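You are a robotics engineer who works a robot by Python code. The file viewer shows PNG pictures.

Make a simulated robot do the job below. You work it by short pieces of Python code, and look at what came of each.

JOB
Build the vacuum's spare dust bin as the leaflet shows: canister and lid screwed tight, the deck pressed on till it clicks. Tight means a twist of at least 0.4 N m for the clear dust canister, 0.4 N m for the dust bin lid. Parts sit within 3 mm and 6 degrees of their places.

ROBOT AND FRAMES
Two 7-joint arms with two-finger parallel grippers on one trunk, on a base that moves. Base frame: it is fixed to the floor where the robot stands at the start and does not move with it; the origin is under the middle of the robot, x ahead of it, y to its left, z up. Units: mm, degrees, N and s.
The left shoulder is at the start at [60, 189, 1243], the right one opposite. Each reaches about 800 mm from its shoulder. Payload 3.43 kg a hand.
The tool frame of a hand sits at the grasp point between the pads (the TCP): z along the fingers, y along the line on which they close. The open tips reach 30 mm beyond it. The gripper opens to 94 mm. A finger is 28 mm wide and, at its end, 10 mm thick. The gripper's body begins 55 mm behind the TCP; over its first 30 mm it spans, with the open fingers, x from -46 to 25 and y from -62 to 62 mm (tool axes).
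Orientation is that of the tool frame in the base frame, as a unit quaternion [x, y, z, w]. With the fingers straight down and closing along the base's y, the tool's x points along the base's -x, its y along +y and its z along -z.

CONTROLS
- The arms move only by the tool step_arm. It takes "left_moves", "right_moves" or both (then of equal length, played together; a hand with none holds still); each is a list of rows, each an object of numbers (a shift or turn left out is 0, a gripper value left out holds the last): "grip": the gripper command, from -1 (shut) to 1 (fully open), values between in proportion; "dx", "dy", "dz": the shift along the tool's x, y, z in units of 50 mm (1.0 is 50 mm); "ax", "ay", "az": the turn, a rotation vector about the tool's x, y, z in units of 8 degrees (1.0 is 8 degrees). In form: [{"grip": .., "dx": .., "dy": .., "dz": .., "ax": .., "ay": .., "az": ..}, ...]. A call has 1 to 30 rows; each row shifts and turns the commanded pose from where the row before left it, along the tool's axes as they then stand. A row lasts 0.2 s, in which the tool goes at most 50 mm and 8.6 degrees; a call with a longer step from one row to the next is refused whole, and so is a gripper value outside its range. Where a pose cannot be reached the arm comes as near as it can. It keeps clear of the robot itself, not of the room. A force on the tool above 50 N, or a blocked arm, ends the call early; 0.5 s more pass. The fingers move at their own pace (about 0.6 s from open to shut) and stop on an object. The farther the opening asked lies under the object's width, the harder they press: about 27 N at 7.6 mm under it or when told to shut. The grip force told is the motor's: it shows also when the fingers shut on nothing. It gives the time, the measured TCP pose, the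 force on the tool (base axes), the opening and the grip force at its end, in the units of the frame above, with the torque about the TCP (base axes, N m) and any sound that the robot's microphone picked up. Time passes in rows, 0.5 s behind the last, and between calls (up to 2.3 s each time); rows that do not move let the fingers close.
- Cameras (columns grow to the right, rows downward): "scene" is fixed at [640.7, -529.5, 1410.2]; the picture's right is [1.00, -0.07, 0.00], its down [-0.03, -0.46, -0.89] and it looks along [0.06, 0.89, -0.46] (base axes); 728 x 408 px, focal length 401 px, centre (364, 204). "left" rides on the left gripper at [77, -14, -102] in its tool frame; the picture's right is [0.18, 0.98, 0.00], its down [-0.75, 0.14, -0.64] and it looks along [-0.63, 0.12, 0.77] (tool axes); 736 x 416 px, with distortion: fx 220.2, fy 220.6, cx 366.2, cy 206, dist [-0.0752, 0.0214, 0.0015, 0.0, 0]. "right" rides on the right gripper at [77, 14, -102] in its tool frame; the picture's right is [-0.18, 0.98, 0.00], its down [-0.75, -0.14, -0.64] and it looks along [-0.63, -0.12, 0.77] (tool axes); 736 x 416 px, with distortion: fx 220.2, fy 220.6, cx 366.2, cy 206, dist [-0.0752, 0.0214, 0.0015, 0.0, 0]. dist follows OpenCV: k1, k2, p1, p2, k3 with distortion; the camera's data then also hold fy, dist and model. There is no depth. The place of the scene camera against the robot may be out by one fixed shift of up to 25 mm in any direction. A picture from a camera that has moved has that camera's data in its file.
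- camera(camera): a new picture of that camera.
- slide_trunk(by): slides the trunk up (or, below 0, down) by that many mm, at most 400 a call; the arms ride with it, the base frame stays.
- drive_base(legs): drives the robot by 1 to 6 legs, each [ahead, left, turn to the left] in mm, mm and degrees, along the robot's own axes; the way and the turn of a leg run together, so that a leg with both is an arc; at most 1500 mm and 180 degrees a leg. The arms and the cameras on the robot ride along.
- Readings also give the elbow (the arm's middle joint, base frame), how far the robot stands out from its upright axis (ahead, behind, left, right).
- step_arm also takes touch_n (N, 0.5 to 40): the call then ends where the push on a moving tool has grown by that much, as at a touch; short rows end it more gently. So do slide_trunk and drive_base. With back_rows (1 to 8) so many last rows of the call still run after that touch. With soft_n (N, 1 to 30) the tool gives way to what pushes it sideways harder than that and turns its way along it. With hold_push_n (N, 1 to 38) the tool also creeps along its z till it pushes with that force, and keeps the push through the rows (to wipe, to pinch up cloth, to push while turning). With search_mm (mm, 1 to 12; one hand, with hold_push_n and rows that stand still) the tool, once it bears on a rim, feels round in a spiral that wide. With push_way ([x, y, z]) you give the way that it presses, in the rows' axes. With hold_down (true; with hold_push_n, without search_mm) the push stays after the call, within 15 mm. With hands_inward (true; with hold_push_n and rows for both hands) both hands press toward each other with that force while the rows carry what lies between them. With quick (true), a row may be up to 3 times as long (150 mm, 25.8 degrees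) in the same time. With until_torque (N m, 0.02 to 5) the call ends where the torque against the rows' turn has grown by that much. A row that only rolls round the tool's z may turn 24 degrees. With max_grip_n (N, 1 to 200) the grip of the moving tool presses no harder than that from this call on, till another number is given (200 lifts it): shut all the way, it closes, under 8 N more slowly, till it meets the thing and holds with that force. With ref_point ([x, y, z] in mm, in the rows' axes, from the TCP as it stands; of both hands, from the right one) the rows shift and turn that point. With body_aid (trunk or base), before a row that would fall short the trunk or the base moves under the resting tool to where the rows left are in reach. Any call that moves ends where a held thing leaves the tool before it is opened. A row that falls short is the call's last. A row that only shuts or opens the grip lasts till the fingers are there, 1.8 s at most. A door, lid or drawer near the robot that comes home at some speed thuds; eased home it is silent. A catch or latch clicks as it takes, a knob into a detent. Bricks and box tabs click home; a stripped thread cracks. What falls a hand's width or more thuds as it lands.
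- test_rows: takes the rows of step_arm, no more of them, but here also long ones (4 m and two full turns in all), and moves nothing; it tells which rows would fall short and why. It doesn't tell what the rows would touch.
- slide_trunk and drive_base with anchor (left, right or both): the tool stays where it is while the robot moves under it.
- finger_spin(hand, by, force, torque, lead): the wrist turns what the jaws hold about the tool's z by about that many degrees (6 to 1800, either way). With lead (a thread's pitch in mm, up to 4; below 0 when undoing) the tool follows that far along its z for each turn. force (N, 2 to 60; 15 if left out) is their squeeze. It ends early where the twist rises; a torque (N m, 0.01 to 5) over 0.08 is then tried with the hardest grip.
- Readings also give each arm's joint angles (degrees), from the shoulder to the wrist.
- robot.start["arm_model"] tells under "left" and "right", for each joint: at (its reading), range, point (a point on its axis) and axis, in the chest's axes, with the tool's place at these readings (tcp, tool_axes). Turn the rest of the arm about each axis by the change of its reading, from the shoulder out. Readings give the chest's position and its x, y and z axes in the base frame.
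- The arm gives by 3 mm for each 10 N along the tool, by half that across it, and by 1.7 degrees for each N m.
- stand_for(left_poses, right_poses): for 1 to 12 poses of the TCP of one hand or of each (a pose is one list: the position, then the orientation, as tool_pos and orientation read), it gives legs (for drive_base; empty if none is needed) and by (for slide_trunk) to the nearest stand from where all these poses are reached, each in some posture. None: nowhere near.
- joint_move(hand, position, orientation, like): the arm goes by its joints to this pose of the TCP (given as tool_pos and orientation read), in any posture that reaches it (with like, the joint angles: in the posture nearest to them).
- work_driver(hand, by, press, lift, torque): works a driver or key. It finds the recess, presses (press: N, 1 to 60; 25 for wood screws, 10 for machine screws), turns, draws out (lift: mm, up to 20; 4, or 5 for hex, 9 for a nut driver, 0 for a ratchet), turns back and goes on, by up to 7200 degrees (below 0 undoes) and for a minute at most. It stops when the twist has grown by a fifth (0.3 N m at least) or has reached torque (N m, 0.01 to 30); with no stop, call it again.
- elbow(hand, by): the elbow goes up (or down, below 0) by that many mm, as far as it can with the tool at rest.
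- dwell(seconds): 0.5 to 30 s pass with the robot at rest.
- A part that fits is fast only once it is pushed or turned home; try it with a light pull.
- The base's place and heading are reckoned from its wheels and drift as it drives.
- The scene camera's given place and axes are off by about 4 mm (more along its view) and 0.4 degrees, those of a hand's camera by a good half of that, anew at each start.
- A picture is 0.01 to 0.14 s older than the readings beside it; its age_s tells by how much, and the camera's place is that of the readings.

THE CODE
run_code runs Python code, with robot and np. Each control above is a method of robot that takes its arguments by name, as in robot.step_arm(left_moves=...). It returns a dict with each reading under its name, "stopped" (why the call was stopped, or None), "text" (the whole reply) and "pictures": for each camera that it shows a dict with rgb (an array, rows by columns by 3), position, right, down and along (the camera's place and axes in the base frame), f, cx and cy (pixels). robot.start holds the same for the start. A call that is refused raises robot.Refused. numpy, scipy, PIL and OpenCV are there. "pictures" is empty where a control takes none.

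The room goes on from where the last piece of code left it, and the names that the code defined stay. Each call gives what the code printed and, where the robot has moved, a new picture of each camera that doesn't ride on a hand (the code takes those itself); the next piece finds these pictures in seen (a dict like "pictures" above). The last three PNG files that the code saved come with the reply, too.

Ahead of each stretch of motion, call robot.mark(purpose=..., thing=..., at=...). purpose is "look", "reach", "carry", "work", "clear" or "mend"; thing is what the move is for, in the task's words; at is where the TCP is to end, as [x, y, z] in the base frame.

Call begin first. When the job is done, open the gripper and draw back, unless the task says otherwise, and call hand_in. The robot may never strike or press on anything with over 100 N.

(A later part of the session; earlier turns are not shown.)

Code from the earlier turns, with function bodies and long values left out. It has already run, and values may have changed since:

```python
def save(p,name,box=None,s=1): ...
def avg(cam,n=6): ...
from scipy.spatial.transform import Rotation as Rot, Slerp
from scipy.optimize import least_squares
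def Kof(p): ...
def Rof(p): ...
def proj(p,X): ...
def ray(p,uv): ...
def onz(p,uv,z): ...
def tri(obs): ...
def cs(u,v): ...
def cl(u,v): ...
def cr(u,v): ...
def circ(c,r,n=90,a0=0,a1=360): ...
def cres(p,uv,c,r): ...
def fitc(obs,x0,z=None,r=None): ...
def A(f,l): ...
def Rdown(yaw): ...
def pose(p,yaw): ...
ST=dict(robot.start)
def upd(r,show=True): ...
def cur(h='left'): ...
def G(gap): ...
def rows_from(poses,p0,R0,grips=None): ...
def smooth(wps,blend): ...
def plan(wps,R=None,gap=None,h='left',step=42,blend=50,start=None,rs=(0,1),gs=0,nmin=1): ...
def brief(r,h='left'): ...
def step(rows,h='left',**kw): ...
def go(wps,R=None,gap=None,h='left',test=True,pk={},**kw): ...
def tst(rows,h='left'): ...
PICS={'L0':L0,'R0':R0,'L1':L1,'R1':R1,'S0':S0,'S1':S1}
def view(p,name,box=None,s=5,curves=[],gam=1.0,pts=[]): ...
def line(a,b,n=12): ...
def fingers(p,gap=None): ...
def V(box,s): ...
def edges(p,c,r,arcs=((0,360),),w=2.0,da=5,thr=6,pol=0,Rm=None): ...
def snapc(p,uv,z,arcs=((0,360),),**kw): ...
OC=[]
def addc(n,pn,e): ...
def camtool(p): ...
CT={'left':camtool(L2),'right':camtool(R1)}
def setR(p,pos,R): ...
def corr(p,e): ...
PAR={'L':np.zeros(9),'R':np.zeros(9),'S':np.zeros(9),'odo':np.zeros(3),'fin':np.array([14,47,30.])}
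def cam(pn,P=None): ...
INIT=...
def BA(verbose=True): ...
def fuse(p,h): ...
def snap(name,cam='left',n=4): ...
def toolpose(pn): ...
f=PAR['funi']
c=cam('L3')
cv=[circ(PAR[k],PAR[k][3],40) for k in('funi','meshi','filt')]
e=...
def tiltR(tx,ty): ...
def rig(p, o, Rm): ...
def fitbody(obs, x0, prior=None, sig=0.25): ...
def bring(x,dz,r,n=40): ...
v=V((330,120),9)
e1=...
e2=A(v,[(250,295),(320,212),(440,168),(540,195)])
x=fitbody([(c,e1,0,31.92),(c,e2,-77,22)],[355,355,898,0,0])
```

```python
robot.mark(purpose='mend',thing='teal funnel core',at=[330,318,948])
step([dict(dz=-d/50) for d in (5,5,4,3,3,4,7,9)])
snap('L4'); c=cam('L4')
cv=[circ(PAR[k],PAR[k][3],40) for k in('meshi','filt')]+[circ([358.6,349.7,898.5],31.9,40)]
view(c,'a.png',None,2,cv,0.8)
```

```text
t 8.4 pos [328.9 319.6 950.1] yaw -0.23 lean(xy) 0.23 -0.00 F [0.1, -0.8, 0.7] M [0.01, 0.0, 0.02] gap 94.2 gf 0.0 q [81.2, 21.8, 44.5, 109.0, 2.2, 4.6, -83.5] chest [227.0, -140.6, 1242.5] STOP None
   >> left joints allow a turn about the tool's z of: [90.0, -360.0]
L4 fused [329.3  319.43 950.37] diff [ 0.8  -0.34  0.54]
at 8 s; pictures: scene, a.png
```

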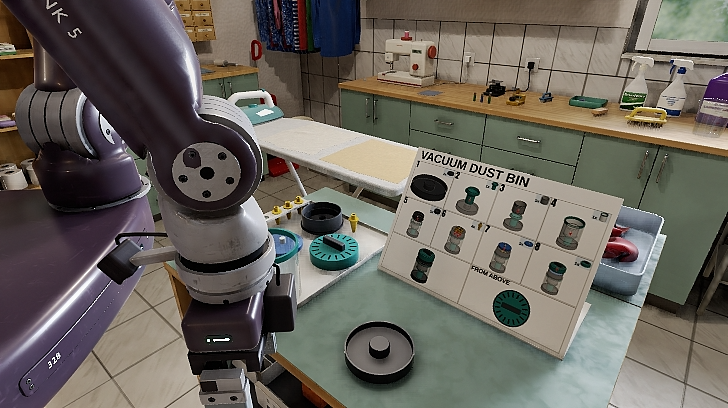

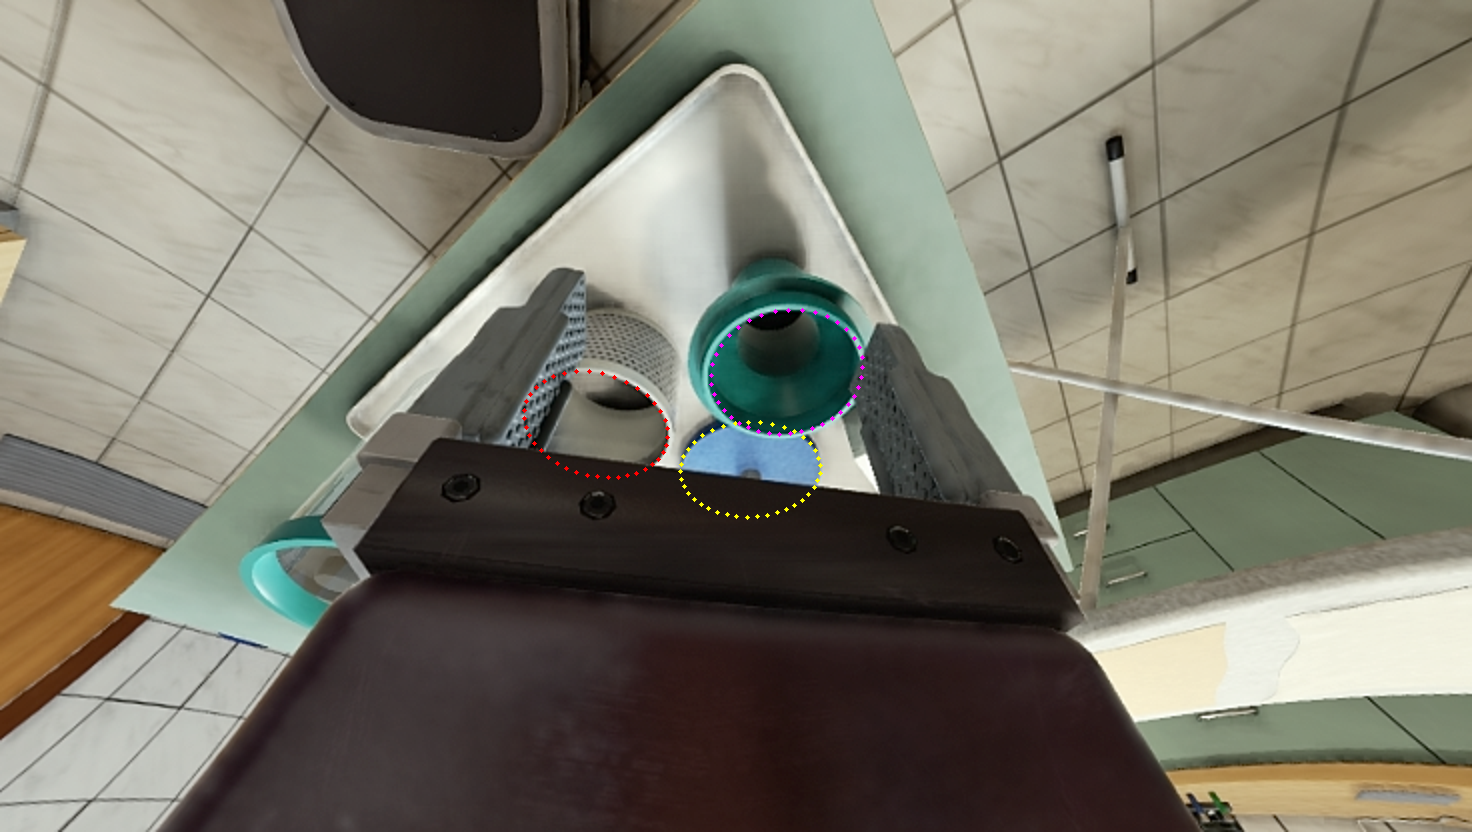

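```python
def refit(c,x0,arcs=((0,360),),pol=1,w=2.5,fixz=False,fixr=True,**kw):
    x=np.array(x0,float)
    for it in range(3):
        e=edges(c,x,x[3],arcs,w=w if it<2 else 1.5,pol=pol,**kw); x,rms=fitc([(c,e)],x,r=x0[3] if fixr else None,z=x0[2] if fixz else None)
    print('refit',x,'rms %.2f'%rms,len(e)); return x,e
x,e=refit(c,[358,349.5,898.5,31.92],((110,400),)); INIT['fun2']=x; addc('fun2','L4',e)
m,e=refit(c,PAR['meshi'],((40,200),)); addc('meshi','L4',e)
BA(False); f=PAR['fun2']; print(f,toolpose('L4')[0],PAR['L'])
robot.mark(purpose='reach',thing='teal funnel core',at=[f[0],f[1],908])
go([[f[0],f[1],937]],0,pk=dict(start=toolpose('L4'),step=25))
snap('L5'); c=cam('L5'); x,e=refit(c,f)
view(c,'a.png',(230,100,500,280),5,[circ(f,f[3],40)],0.7,[e])
```

```text
refit [358.25 348.2  899.58  31.92] rms 0.21 57
refit [418.72 266.81 882.39  36.57] rms 0.16 29
[ 285.56  317.99 1005.84    9.28] [329.23 319.33 950.34] [-0.01  1.08  4.29  0.03  0.15  0.17  0.1  -0.99 -0.37]
t 9.3 pos [287.1 316.1 936.4] yaw -0.11 lean(xy) 0.23 -0.00 F [0.2, 0.9, 0.3] M [-0.01, 0.01, 0.0] gap 94.2 gf 0.1 q [90.1, 22.4, 48.2, 106.6, 4.5, 2.6, -94.7] chest [226.5, -140.4, 1242.5] STOP None
   >> left joints allow a turn about the tool's z of: [240.0, -360.0]
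L5 fused [286.56 316.33 935.62] diff [-1.08  0.47 -1.56]
Traceback (most recent call last):
  File "code5", line 14, in <lambda>
    s=least_squares(lambda x:np.concatenate([cres(p,np.array(uv),*un(x)) for p,uv in obs]),x0,loss='soft_l1',f_scale=.5)
                                             ~~~~^^^^^^^^^^^^^^^^^^^^^^^
  File "code5", line 5, in cres
    P=onz(p,uv,c[2]); d=P[:,:2]-c[:2]; a=np.arctan2(d[:,1],d[:,0])
  File "code4", line 23, in onz
    d=ray(p,uv); t=(z-p['position'][2])/d[:,2]; return p['position']+d*t[:,None]
  File "code4", line 19, in ray
    n=cv2.undistortPointsIter(uv[:,None,:],Kof(p),np.array(p.get('dist',np.zeros(5)),float),None,None,(3,100,1e-9))[:,0]
      ~~~~~~~~~~~~~~~~~~~~~~~^^^^^^^^^^^^^^^^^^^^^^^^^^^^^^^^^^^^^^^^^^^^^^^^^^^^^^^^^^^^^^^^^^^^^^^^^^^^^^^^^^^^^^
cv2.error: OpenCV(4.12.0) /io/opencv/modules/calib3d/src/undistort.dispatch.cpp:347: error: (-215:Assertion failed) CV_IS_MAT(_src) && CV_IS_MAT(_dst) && (_src->rows == 1 || _src->cols == 1) && (_dst->rows == 1 || _dst->cols == 1) && _src->cols + _src->rows - 1 == _dst->rows + _dst->cols - 1 && (CV_MAT_TYPE(_src->type) == CV_32FC2 || CV_MAT_TYPE(_src->type) == CV_64FC2) && (CV_MAT_TYPE(_dst->type) == CV_32FC2 || CV_MAT_TYPE(_dst->type) == CV_64FC2) in function 'cvUndistortPointsInternal'
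at 9 s; pictures: scene
```

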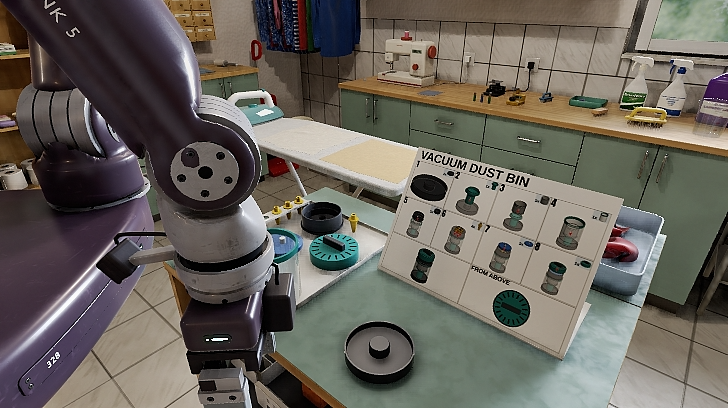

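```python
OC[:]=[o for o in OC if o[0]!='fun2']; PAR.pop('fun2')
c=cam('L5'); x,e=refit(c,[358.3,348.2,899,31.92],((110,300),))
f=np.array([358.4,348.3,899,31.92])
assert np.linalg.norm(x[:2]-f[:2])<4
robot.mark(purpose='mend',thing='teal funnel core',at=[f[0],f[1],937])
go([[320,331,946],[f[0],f[1],941],[f[0],f[1],937]],0,pk=dict(start=toolpose('L5'),step=35))
snap('L6'); c=cam('L6'); x,e=refit(c,f)
view(c,'a.png',(230,100,500,280),5,[circ(f,f[3],40)],0.7,[e])
```

```text
refit [360.12 347.32 897.83  31.92] rms 0.10 34
t 10.5 pos [355.4 350.7 939.1] yaw 0.11 lean(xy) 0.00 -0.34 F [0.6, -0.3, -0.2] M [0.01, 0.02, -0.03] gap 94.2 gf 0.0 q [77.1, 27.9, 42.1, 100.9, 0.6, 9.4, -77.5] chest [227.3, -140.4, 1242.5] STOP None
   >> left joints allow a turn about the tool's z of: [90.0, -250.0]
L6 fused [355.99 350.62 938.53] diff [ 1.19 -0.16 -1.13]
refit [357.65 347.92 899.55  31.92] rms 0.19 72
at 10 s; pictures: scene, a.png
```

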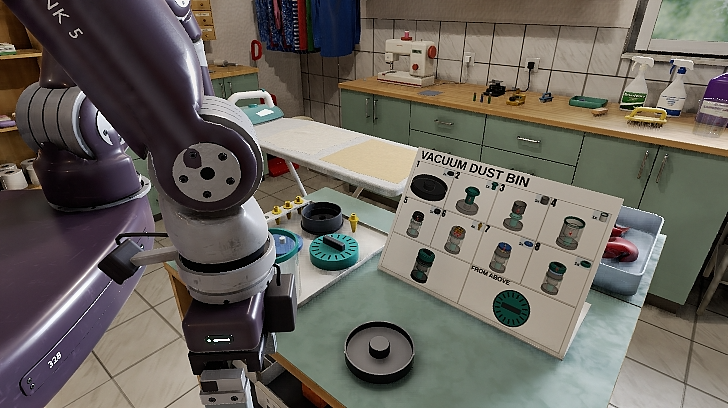

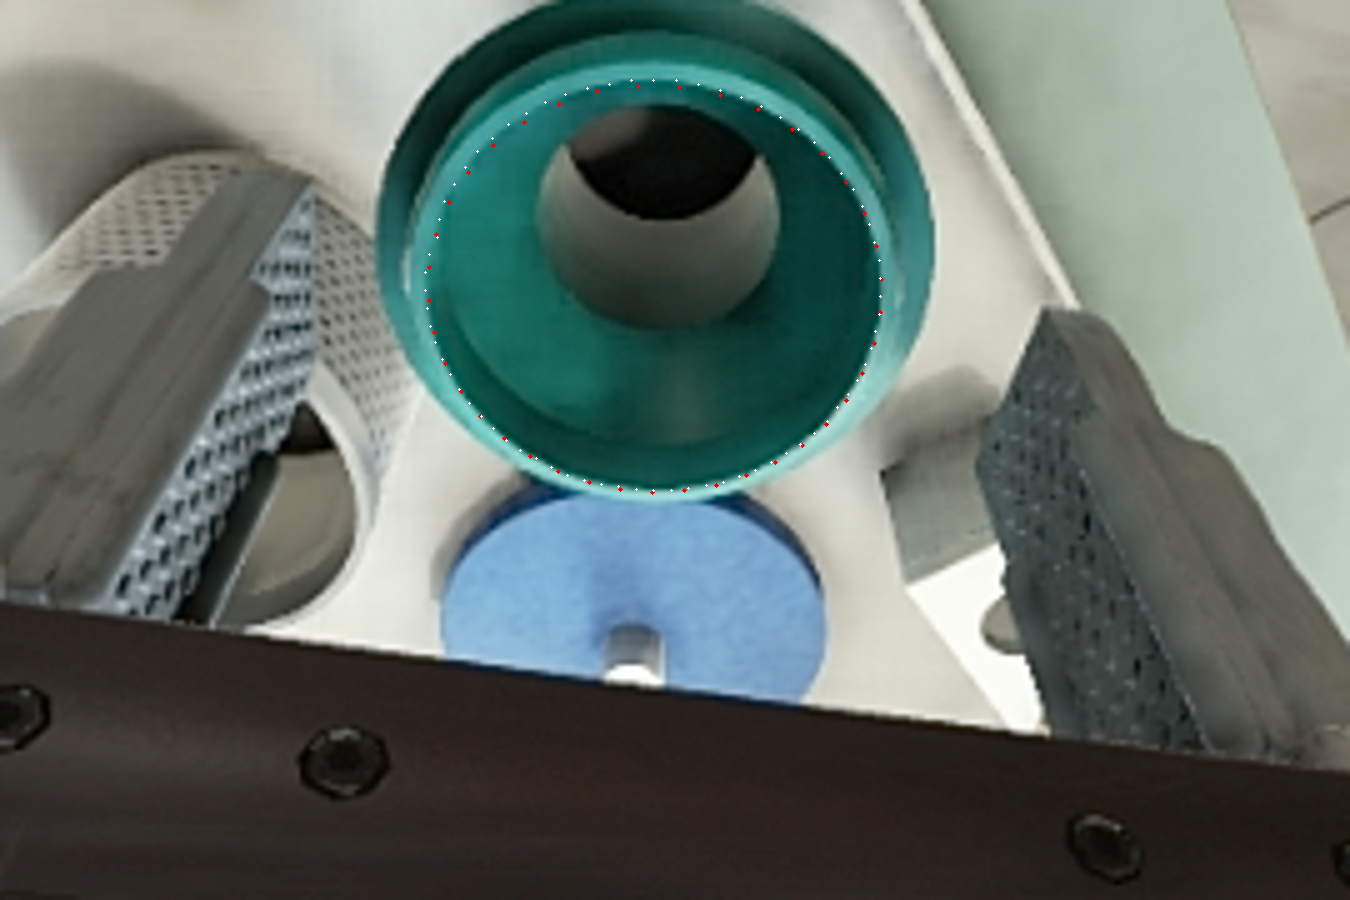

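```python
CMD=[np.array([357.2,350.2,938.4]),toolpose('L6')[1]]
LOG=[]
def adv(rows,p,R):
    for r in rows:
        p=p+R.apply([50*r.get(k,0) for k in('dx','dy','dz')]); R=R*Rot.from_rotvec(np.radians([8*r.get(k,0) for k in('ax','ay','az')]))
    return [p,R]
def step(rows,h='left',**kw):
    r=upd(robot.step_arm(**{h+'_moves':rows},**kw),False); brief(r,h)
    if h=='left':
        if r['stopped'] or any(k in kw for k in('hold_push_n','soft_n','ref_point')): CMD[:]=cur(); print('   (CMD reset)')
        else:
            CMD[:]=adv(rows,*CMD); p,R=cur()
            print('   meas-cmd',p-CMD[0],np.degrees((R*CMD[1].inv()).as_rotvec()))
        LOG.append((rows,kw,dict(ST),list(CMD)))
    return r
def go(wps,R=None,gap=None,pk={},tail=[],**kw):
    return step(plan(wps,R,gap,**dict(dict(start=tuple(CMD)),**pk))+tail,**kw)
def intool(pn):
    return dict(corr(CT['left'],PAR['L']),rgb=PICS[pn]['rgb'])
robot.mark(purpose='reach',thing='teal funnel core',at=[358,348,908])
go([[359.2,347.8,925],[359.2,347.8,908]],0,pk=dict(step=12),touch_n=5)
snap('L7'); c=cam('L7'); x,e=refit(c,f,((20,340),)); print(x[:3]-toolpose('L7')[0])
view(c,'a.png',(230,100,500,280),5,[circ(f,f[3],40)],0.7,[e])
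```

```text
t 12.1 pos [358.4 348.3 907.6] yaw 0.11 lean(xy) 0.11 0.11 F [0.3, 0.0, 0.5] M [0.0, -0.01, 0.04] gap 94.2 gf 0.0 q [76.6, 32.8, 43.9, 97.7, 0.8, 5.4, -77.3] chest [227.3, -140.1, 1242.5] STOP None
   >> left joints allow a turn about the tool's z of: [260.0, -360.0]
   meas-cmd [-0.8  0.5 -0.4] [ 0.11 -0.11  0.11]
L7 fused [358.1  348.34 908.12] diff [-0.6   0.08  1.04]
refit [357.88 347.62 898.75  31.92] rms 0.19 63
[-0.22 -0.71 -9.37]
at 12 s; pictures: scene, a.png
```

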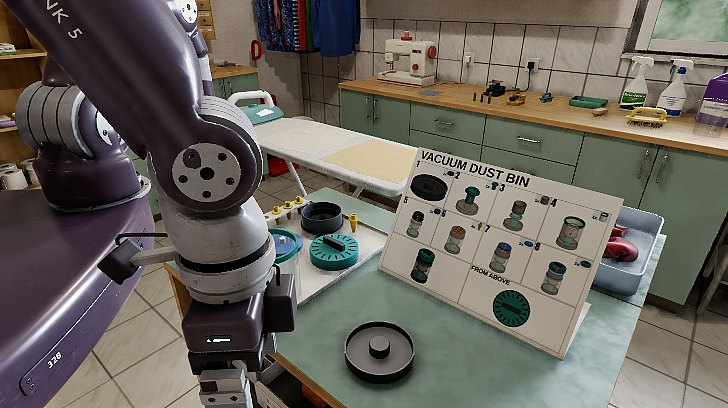

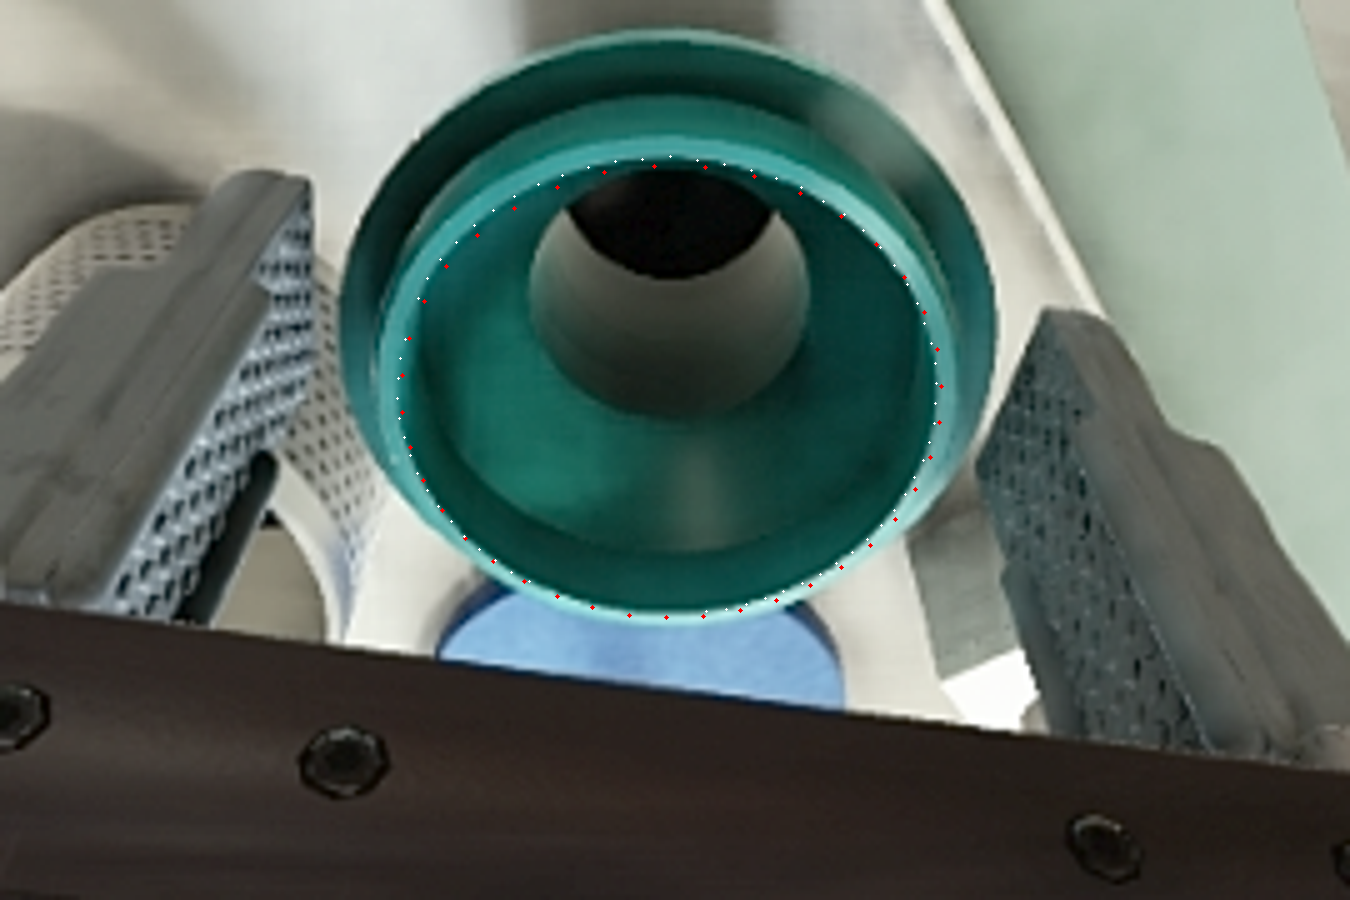

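```python
r=step([dict(grip=-1)])
assert 76<ST['left_finger_gap']<86
robot.mark(purpose='carry',thing='teal funnel core',at=[704,0,910])
rows=plan([[362,345,1070],[600,105,1070],[704.5,-.6,1010],[704.5,-.6,950]],0,start=tuple(CMD),blend=70); tst(rows)
step(rows)
snap('L8'); snap('S8','scene'); snap('R8','right'); c=cam('L8'); b=PAR['basei']
view(c,'a.png',(230,40,500,280),5,[circ(b,b[3],60),circ(PAR['spig'],18,30)],0.6)
```

```text
t 12.9 pos [358.4 348.6 907.6] yaw 0.11 lean(xy) 0.00 0.00 F [0.2, -0.3, 0.1] M [0.02, 0.02, -0.02] gap 81.1 gf 27.2 q [76.6, 32.8, 43.9, 97.8, 0.5, 5.4, -77.0] chest [227.2, -140.2, 1242.5] STOP None
   >> left_mean force: [-0.01, -0.04, 0.26]
   >> right_mean force: [0.02, -0.09, 0.06]
   >> left joints allow a turn about the tool's z of: [260.0, -360.0]
   meas-cmd [-0.8  0.8 -0.4] [ 0.   -0.    0.11]
19 every row is in reach
t 17.7 pos [705.4   2.6 949.3] yaw 0.11 lean(xy) 0.00 0.00 F [-0.6, 0.2, -0.8] M [-0.01, -0.01, -0.01] gap 81.1 gf 26.8 q [-6.2, 41.4, 30.1, 81.6, -0.1, 26.9, 6.4] chest [228.6, -143.0, 1242.9] STOP None
   >> left joints allow a turn about the tool's z of: [170.0, -160.0]
   meas-cmd [ 0.9  3.2 -0.7] [-0.    0.    0.11]
L8 fused [706.05   2.07 948.54] diff [ 1.31 -1.06 -1.52]
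R8 fused [ 555.56 -263.66 1097.4 ] diff [ 1.52 -0.71  1.61]
at 18 s; pictures: scene, a.png
```

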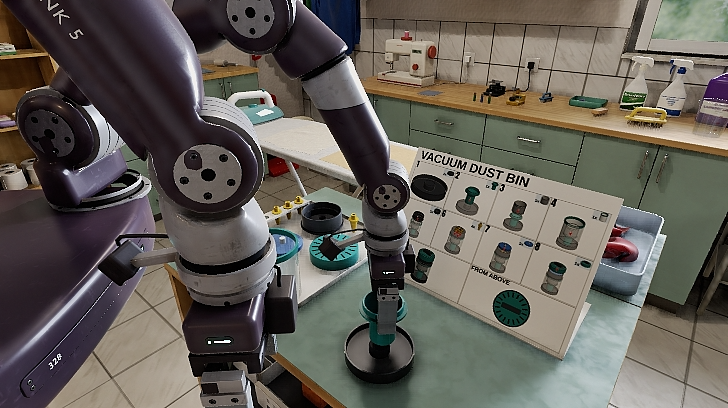

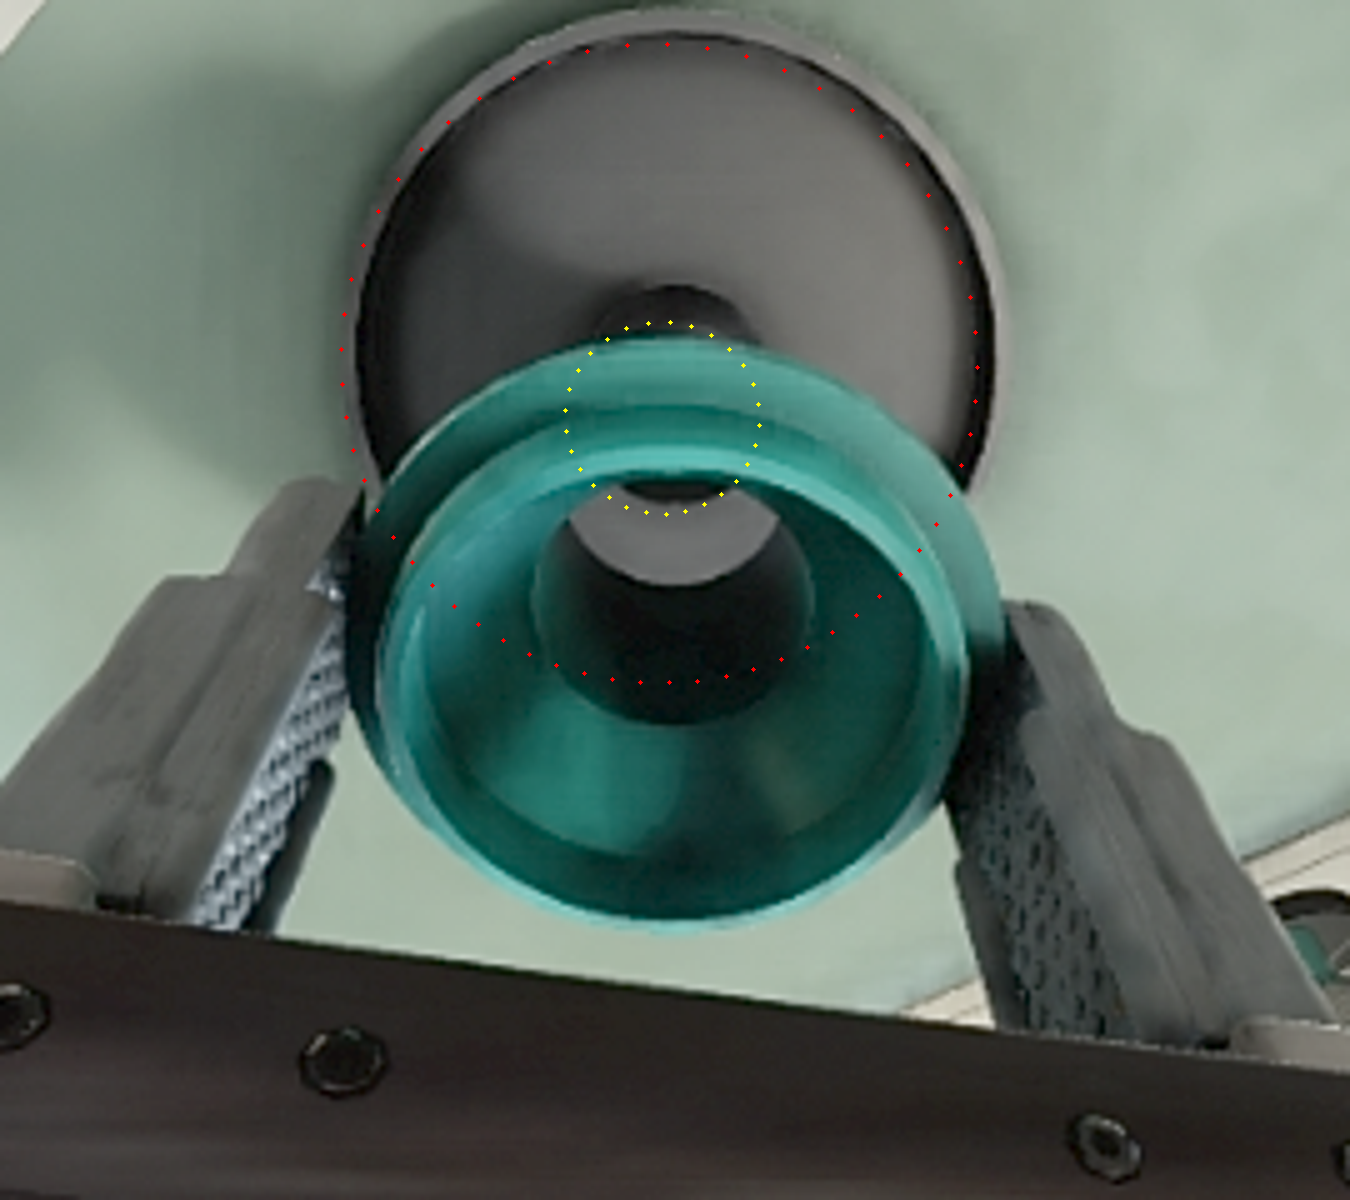

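```python
v=V((230,40),5)
eb=snapc(c,A(v,[(357,350),(400,190),(520,68),(680,32),(850,85),(965,220),(995,360),(975,460)]),838.8,((75,290),),pol=1)
xb=fitc([(c,eb)],b,r=59.93); print(xb)
e1=snapc(c,A(v,[(403,690),(470,545),(600,478),(750,482),(890,570),(940,700),(870,850),(680,920),(480,850)]),939.2,pol=1)
e2=snapc(c,A(v,[(572,522),(610,566),(675,586),(740,567),(778,522)]),862,((-55,55),),pol=-1,da=4)
xf=fitbody([(c,e1,0,31.92),(c,e2,-77,19.6)],[706,2,939,0,0]); print('bottom',bring(xf,-77,0)[0])
s=cam('S8')
view(s,'a.png',(335,280,425,392),11,[circ(b,b[3],60),bring(xf,-77,22),bring(xf,0,31.9)],0.5)
view(cam('R8'),'b.png',(475,105,615,215),9,[circ(b,b[3],60),bring(xf,-77,22),bring(xf,0,31.9)],0.5)
```

```text
snapc [702.42   2.02 838.8   60.09] rms 0.12 41
(array([702.24,   1.98, 839.35,  59.93]), np.float64(0.11724111321507844))
snapc [706.99   2.29 939.2   32.1 ] rms 0.47 65
snapc [707.76   2.69 862.    19.89] rms 0.08 28
body [706.85   2.3  939.26  -0.74  -0.2 ] +- [0.13 0.11 0.22 0.08 0.13] rms [0.41, 0.1]
bottom [707.85   2.57 862.26]
at 18 s; pictures: a.png, b.png
```

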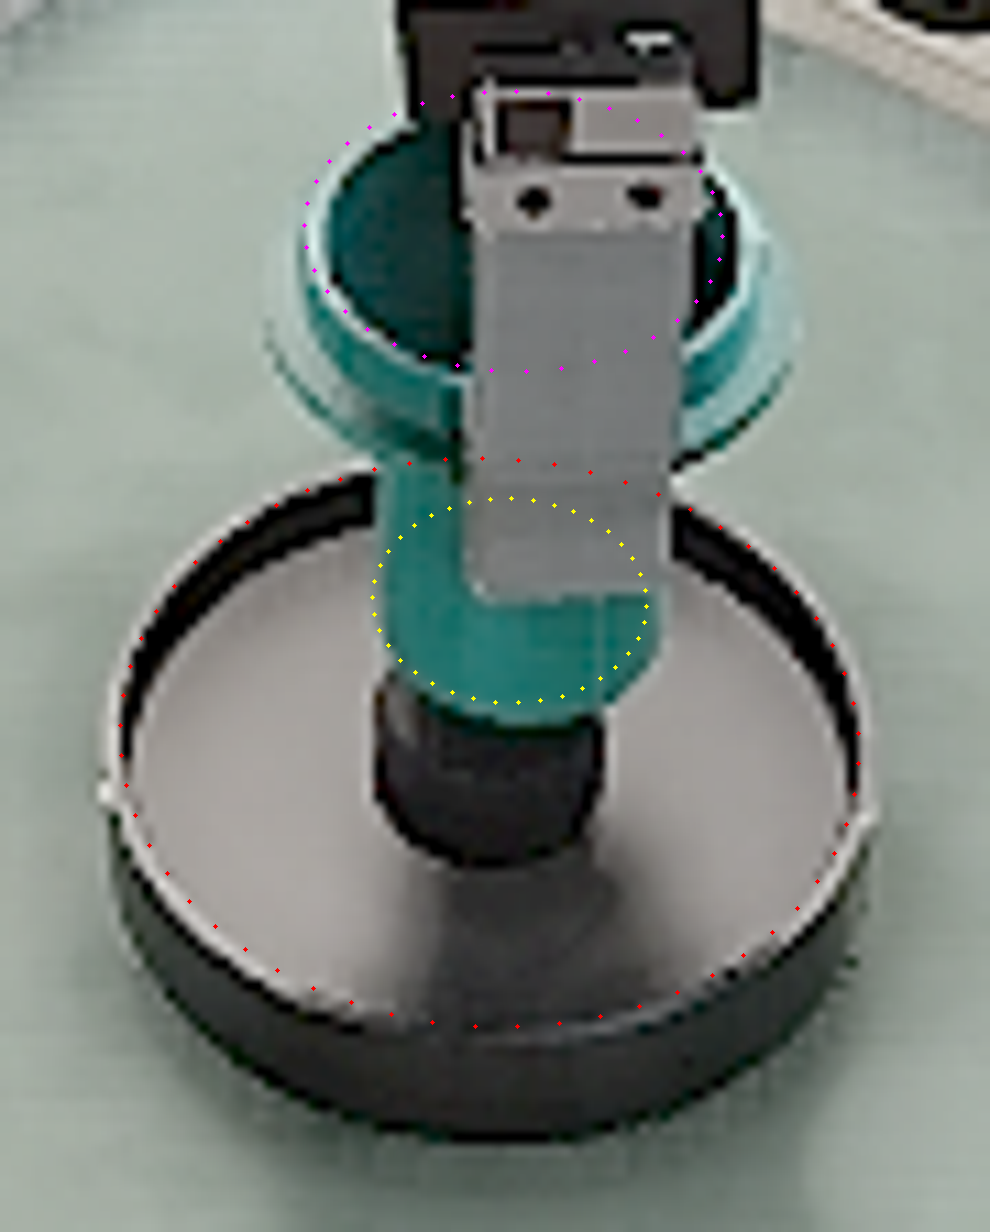

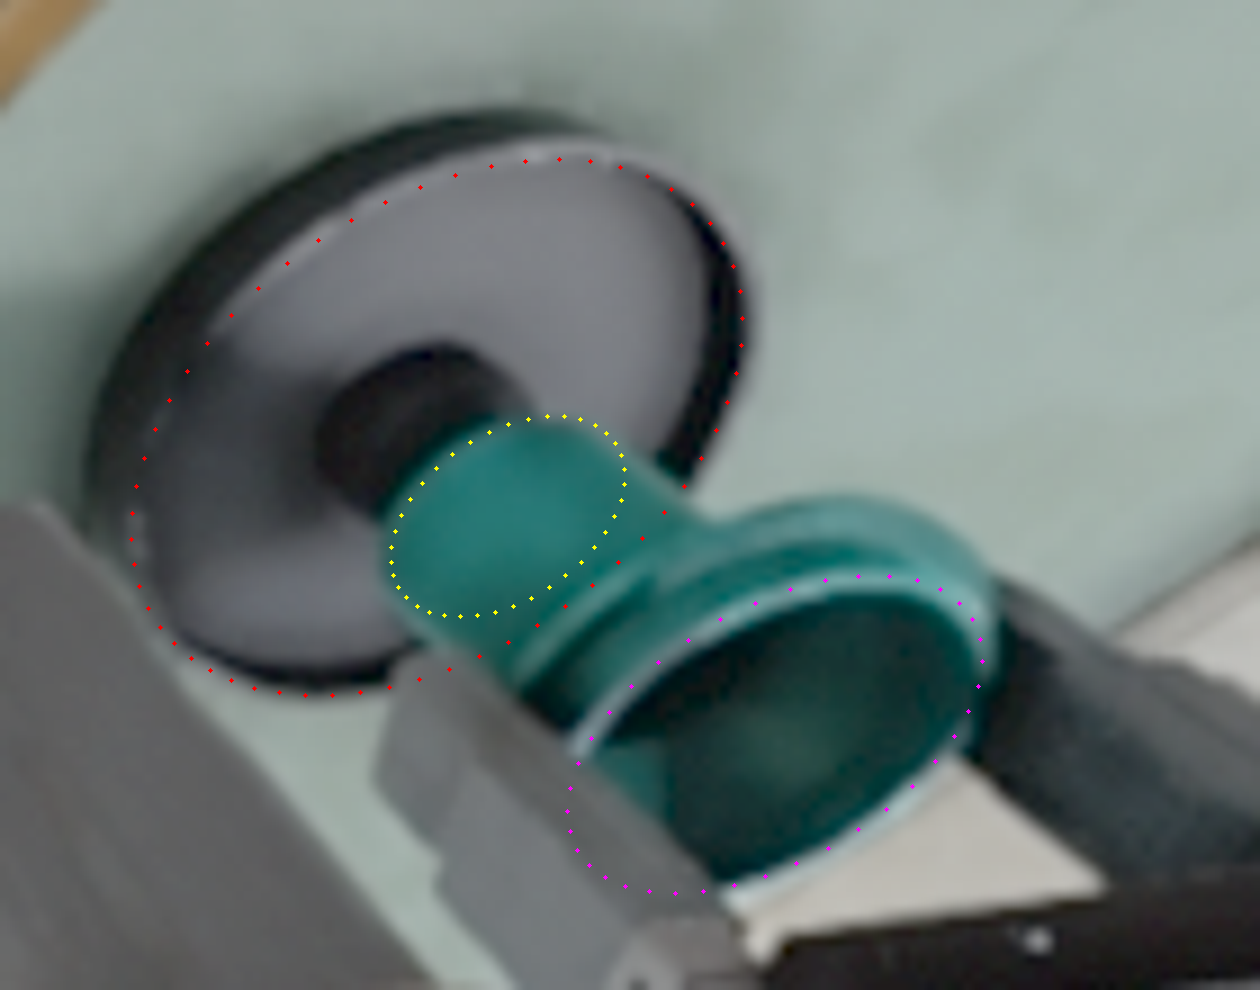

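```python
def rel(d,R=None,gap=None,pk={},**kw):
    d=np.atleast_2d(np.array(d,float)); return go([CMD[0]+x for x in d],R,gap,pk=pk,**kw)
rel([-5.3,-.5,-12],pk=dict(step=8))
snap('L9'); c=cam('L9'); tp=toolpose('L9')[0]
xb,eb=refit(c,[702.3,2,839.3,59.93],((85,280),))
xo,e2=refit(c,np.r_[tp+[1.7,.5,-86.3],19.7],((-55,55),),pol=-1,fixz=True,da=4)
print('need',xb[:2]-xo[:2])
view(c,'a.png',(280,30,460,240),5,[circ(xb,xb[3],60),circ(xo,xo[3],30)],0.6,[eb,e2])
```

```text
t 18.4 pos [700.    1.6 937.7] yaw 0.11 lean(xy) 0.00 0.00 F [-0.5, -0.5, -0.5] M [0.02, -0.02, 0.01] gap 81.1 gf 27.0 q [-6.2, 42.0, 31.0, 81.9, -0.1, 25.0, 6.4] chest [228.6, -142.9, 1242.9] STOP None
   >> left joints allow a turn about the tool's z of: [170.0, -160.0]
   meas-cmd [ 0.8  2.7 -0.3] [-0.    0.    0.11]
L9 fused [699.8    1.83 938.18] diff [-0.39  0.46  0.95]
refit [700.87   0.97 838.08  59.93] rms 0.12 38
refit [701.59   2.31 851.88  19.7 ] rms 0.08 28
need [-0.72 -1.35]
at 18 s; pictures: scene, a.png
```

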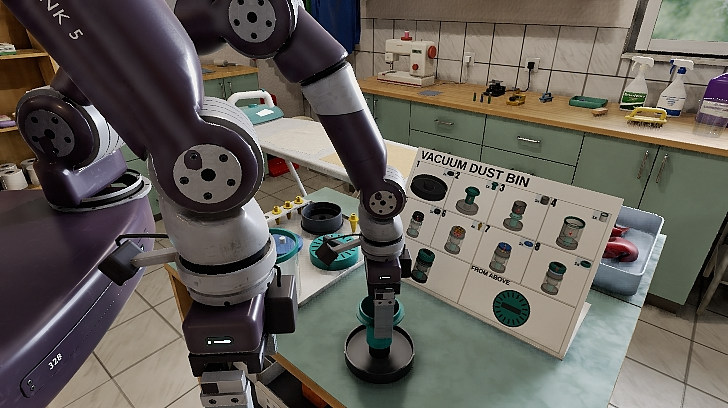

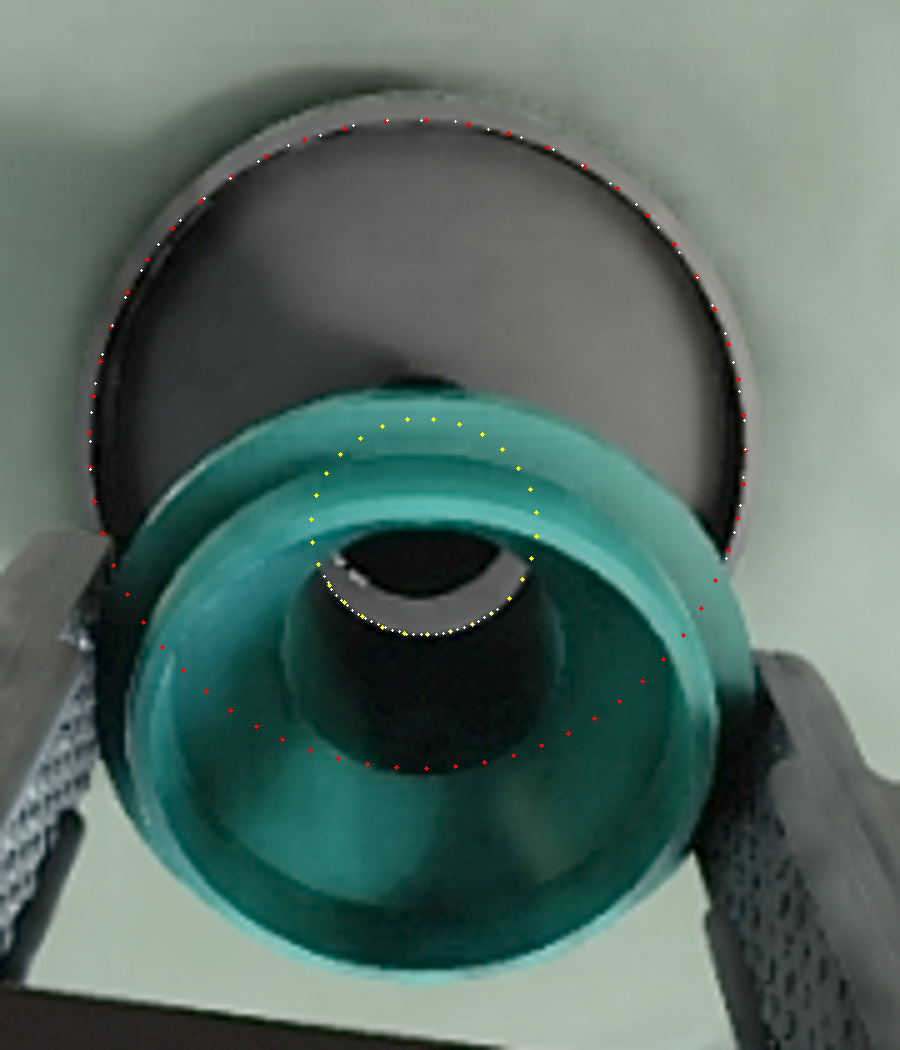

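```python
r=rel([[-.6,-1.3,-3],[-.6,-1.3,-33]],pk=dict(step=4,blend=1),touch_n=5)
snap('L10'); c=cam('L10'); tp=toolpose('L10')[0]
xb,eb=refit(c,[701.5,1.5,838.8,59.93],((95,270),))
view(c,'a.png',(260,30,480,240),5,[circ(xb,xb[3],60)],0.6,[eb])
```

```text
t 20.9 pos [701.2  -0.7 913.7] yaw 0.11 lean(xy) 0.00 0.00 F [-0.2, 0.1, 0.0] M [0.01, 0.02, 0.02] gap 81.1 gf 27.0 q [-6.6, 46.0, 31.4, 79.3, -0.1, 23.2, 6.9] chest [228.5, -143.0, 1242.8] STOP stopped in row 10 (left hand): the force on the tool changed by as much as was asked; the commanded pose now lies on the row's line, as far along as the tool got
   >> left joints allow a turn about the tool's z of: [180.0, -160.0]
   >> stopped in row 10 (left hand): the force on the tool changed by as much as was asked; the commanded pose now lies on the row's line, as far along as the tool got
   (CMD reset)
L10 fused [700.95  -1.19 913.5 ] diff [-0.5  -0.99 -0.4 ]
refit [700.96  -0.84 839.73  59.93] rms 0.13 35
at 21 s; pictures: scene, a.png
```

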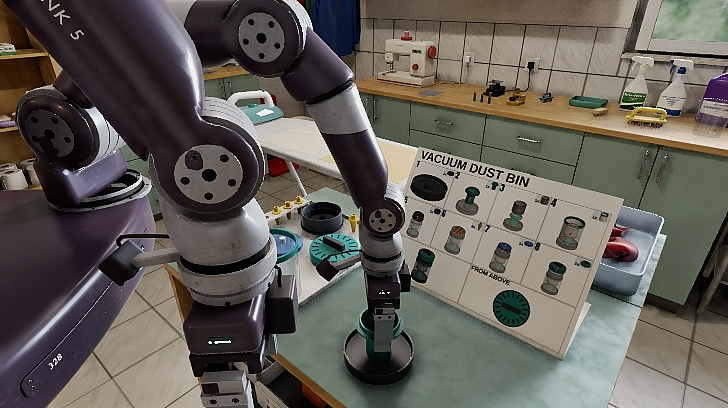

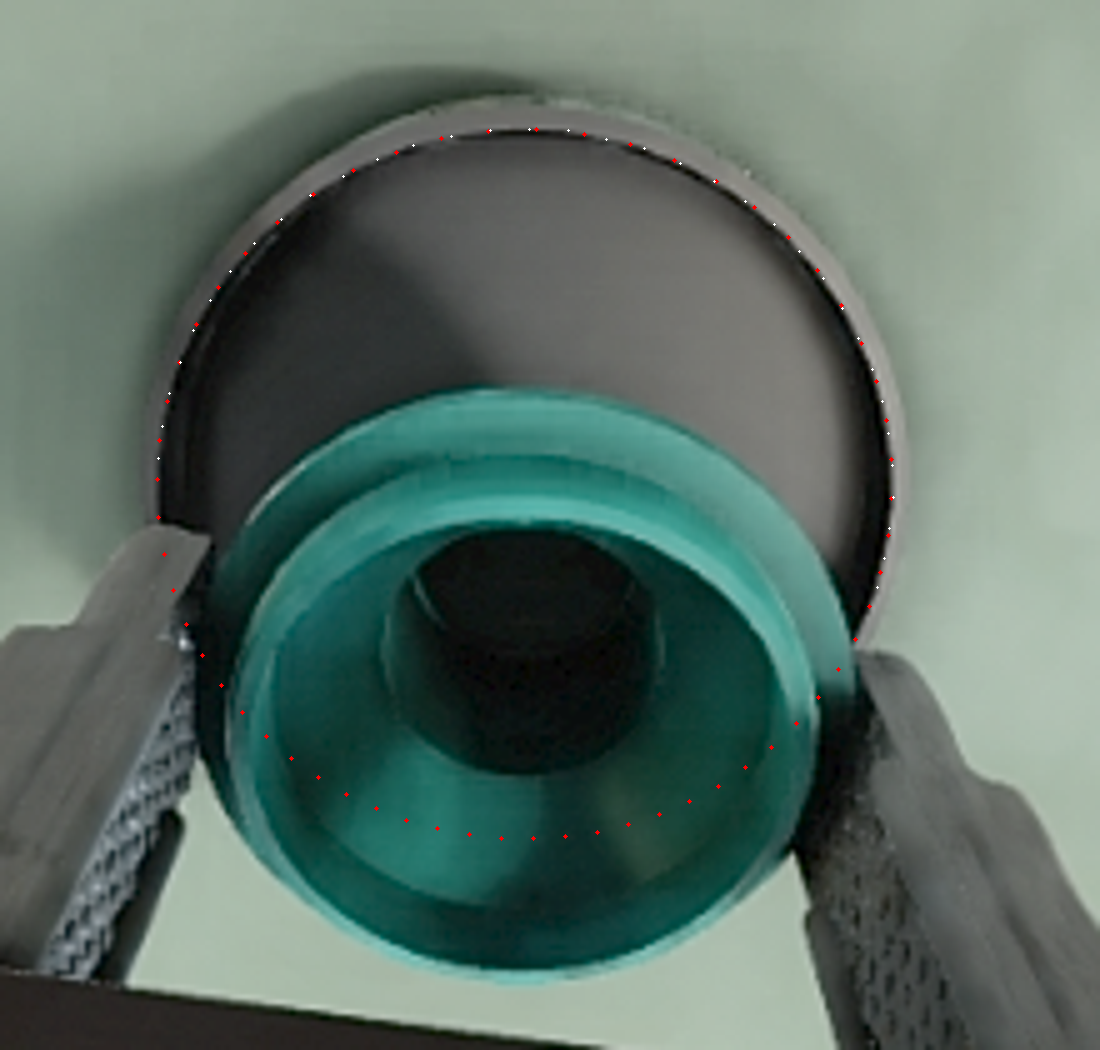

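```python
b=PAR['basei']; s=cam('S0')
def fitz(c,e,xy,r,z0):
    o=least_squares(lambda x:cres(c,e,np.r_[xy[:2],x[0]],r),[z0],loss='soft_l1',f_scale=.3); return o.x[0],np.sqrt(np.mean(o.fun**2)),len(e)
print('floor',fitz(s,edges(s,[b[0],b[1],826],59.9,((30,140),),pol=-1),b,59.9,826))
print('spigot foot',fitz(s,edges(s,[b[0],b[1],826],18.3,((200,330),),pol=1),b,18.3,826))
print('table',fitz(s,edges(s,[b[0],b[1],818],64,((210,320),),pol=1),b,64,818))
snap('S10','scene'); s=cam('S10')
print('funnel foot',fitz(s,edges(s,[b[0],b[1],826],22.3,((210,320),),pol=0),b,22.3,826))
view(s,'a.png',(335,290,425,392),9,[circ(b,b[3],60),circ([b[0],b[1],826],22.3,30)],0.5)
```

```text
floor (np.float64(825.6066858697209), np.float64(0.13893866898601637), 22)
spigot foot (np.float64(825.3868703529603), np.float64(0.0854686629104984), 26)
table (np.float64(817.7802747752432), np.float64(0.22038868631325645), 22)
funnel foot (np.float64(821.7834401448381), np.float64(0.22542665226204667), 4)
at 21 s; pictures: a.png
```

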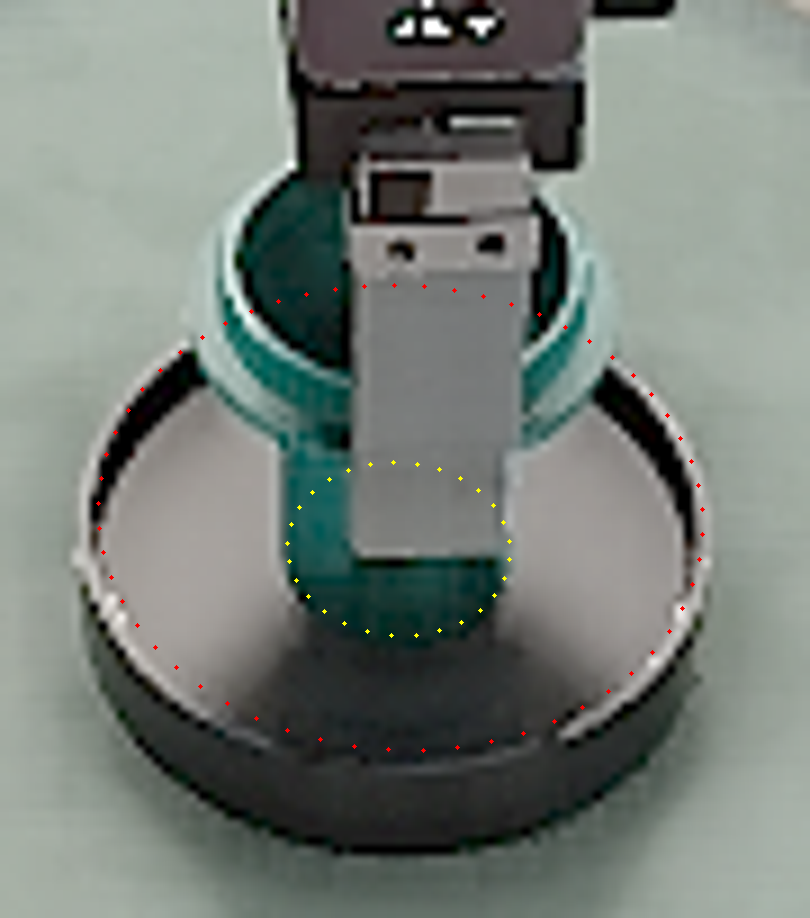

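```python
CMD[0]=np.array([698.8,-2.4,913.3]); CMD[1]=Rdown(0)
robot.mark(purpose='clear',thing='teal funnel core',at=[699,-2,960])
step([dict(grip=1)])
robot.mark(purpose='reach',thing='mesh shroud',at=[418,266,895])
rows=plan([[698.8,-2.4,1012],[430,255,1015],[418.2,266.5,985],[418.2,266.5,935]],-48,start=tuple(CMD),blend=55,rs=(.1,.85)); tst(rows)
step(rows)
snap('L11'); snap('S11','scene'); c=cam('L11'); m=PAR['meshi']
view(c,'a.png',None,2,[circ(m,m[3],40)],0.8)
x,e=refit(c,m,w=3.5); print(x[:3]-toolpose('L11')[0])
```

```text
t 21.2 pos [701.3  -0.6 913.7] yaw 0.11 lean(xy) 0.00 0.00 F [0.9, -0.1, -0.1] M [-0.01, -0.01, 0.01] gap 93.8 gf 0.0 q [-6.6, 46.0, 31.4, 79.3, -0.1, 23.3, 6.8] chest [228.6, -143.0, 1242.9] STOP None
   >> left_mean force: [-0.07, 0.12, -0.2]
   >> right_mean force: [0.06, 0.08, 0.18]
   >> left joints allow a turn about the tool's z of: [180.0, -160.0]
   meas-cmd [2.5 1.8 0.4] [0.   0.   0.11]
15 every row is in reach
t 24.7 pos [420.1 267.4 936.4] yaw -47.54 lean(xy) -0.05 -0.10 F [0.3, -0.1, -0.2] M [-0.01, -0.02, 0.04] gap 93.8 gf 0.1 q [58.8, 16.9, 55.5, 104.4, -1.2, 3.3, -105.3] chest [227.6, -141.0, 1242.6] STOP None
   >> left joints allow a turn about the tool's z of: [230.0, -360.0]
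   meas-cmd [1.9 0.9 1.4] [-0.1   0.05  0.46]
L11 fused [420.58 267.46 936.12] diff [ 0.97  0.12 -0.55]
refit [417.73 266.11 886.51  36.56] rms 0.67 64
[ -2.85  -1.35 -49.62]
at 25 s; pictures: scene, a.png
```

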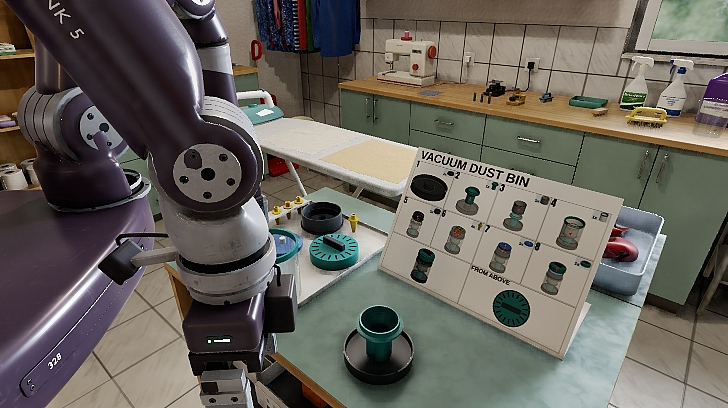

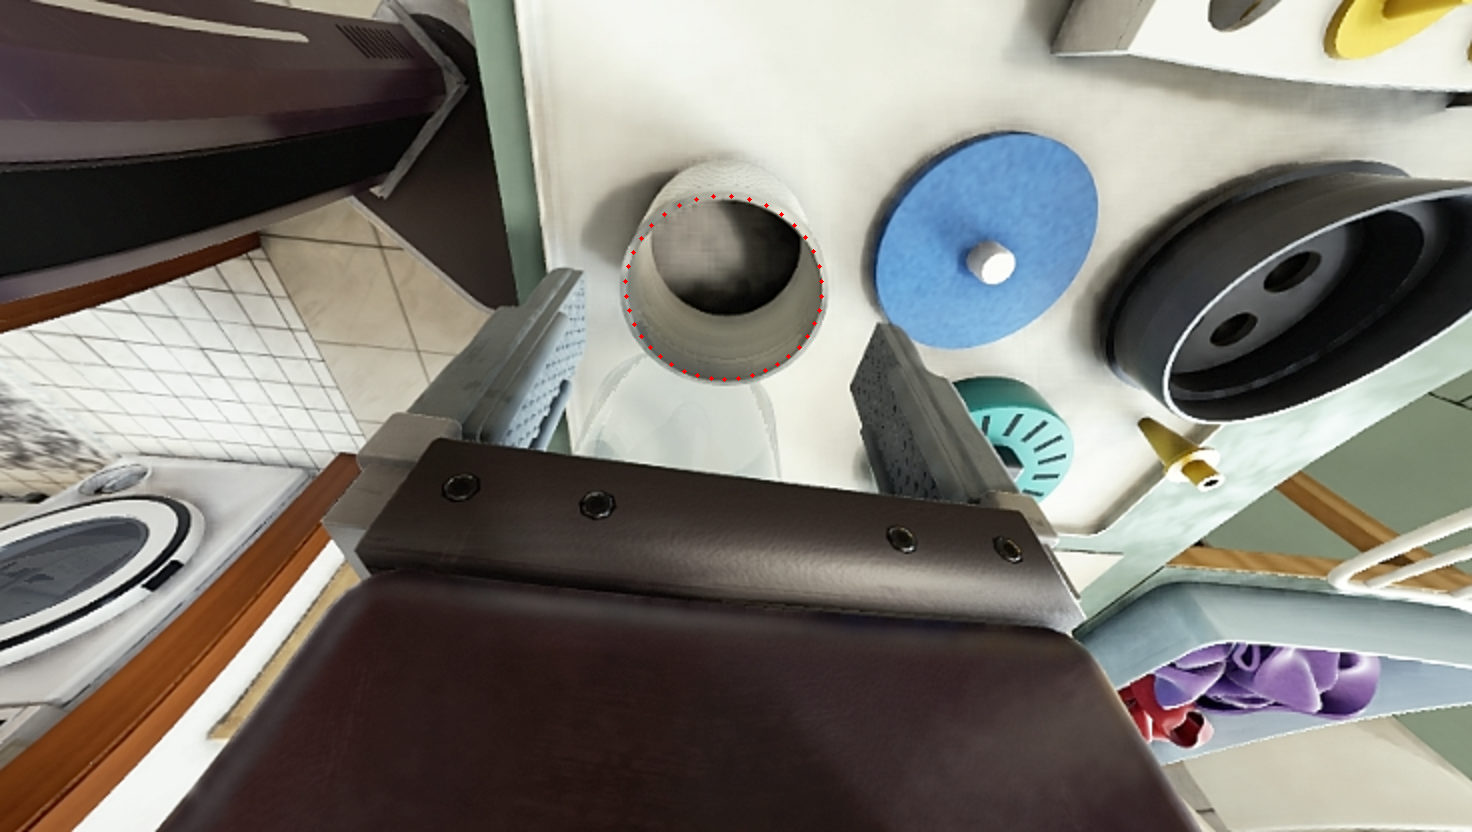

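```python
e1=edges(c,m,m[3],((70,190),),pol=1); e2=edges(c,[m[0],m[1],822],m[3],((-100,10),),pol=1,w=2.5)
print(fitc([(c,e1)],m,z=m[2]),fitc([(c,e2)],m,z=821.5))
view(c,'a.png',(295,65,430,205),8,[circ(m,m[3],40),circ(m,39.5,40),circ([m[0],m[1],821.5],m[3],40)],1.3,[e1,e2])
view(c,'b.png',(535,65,736,260),7,[],0.5)
```

```text
(array([419.65, 264.93, 882.63,  37.75]), np.float64(0.3323873784457523)) (array([420.47, 265.66, 821.5 ,  36.4 ]), np.float64(0.08567958531097104))
at 25 s; pictures: a.png, b.png
```

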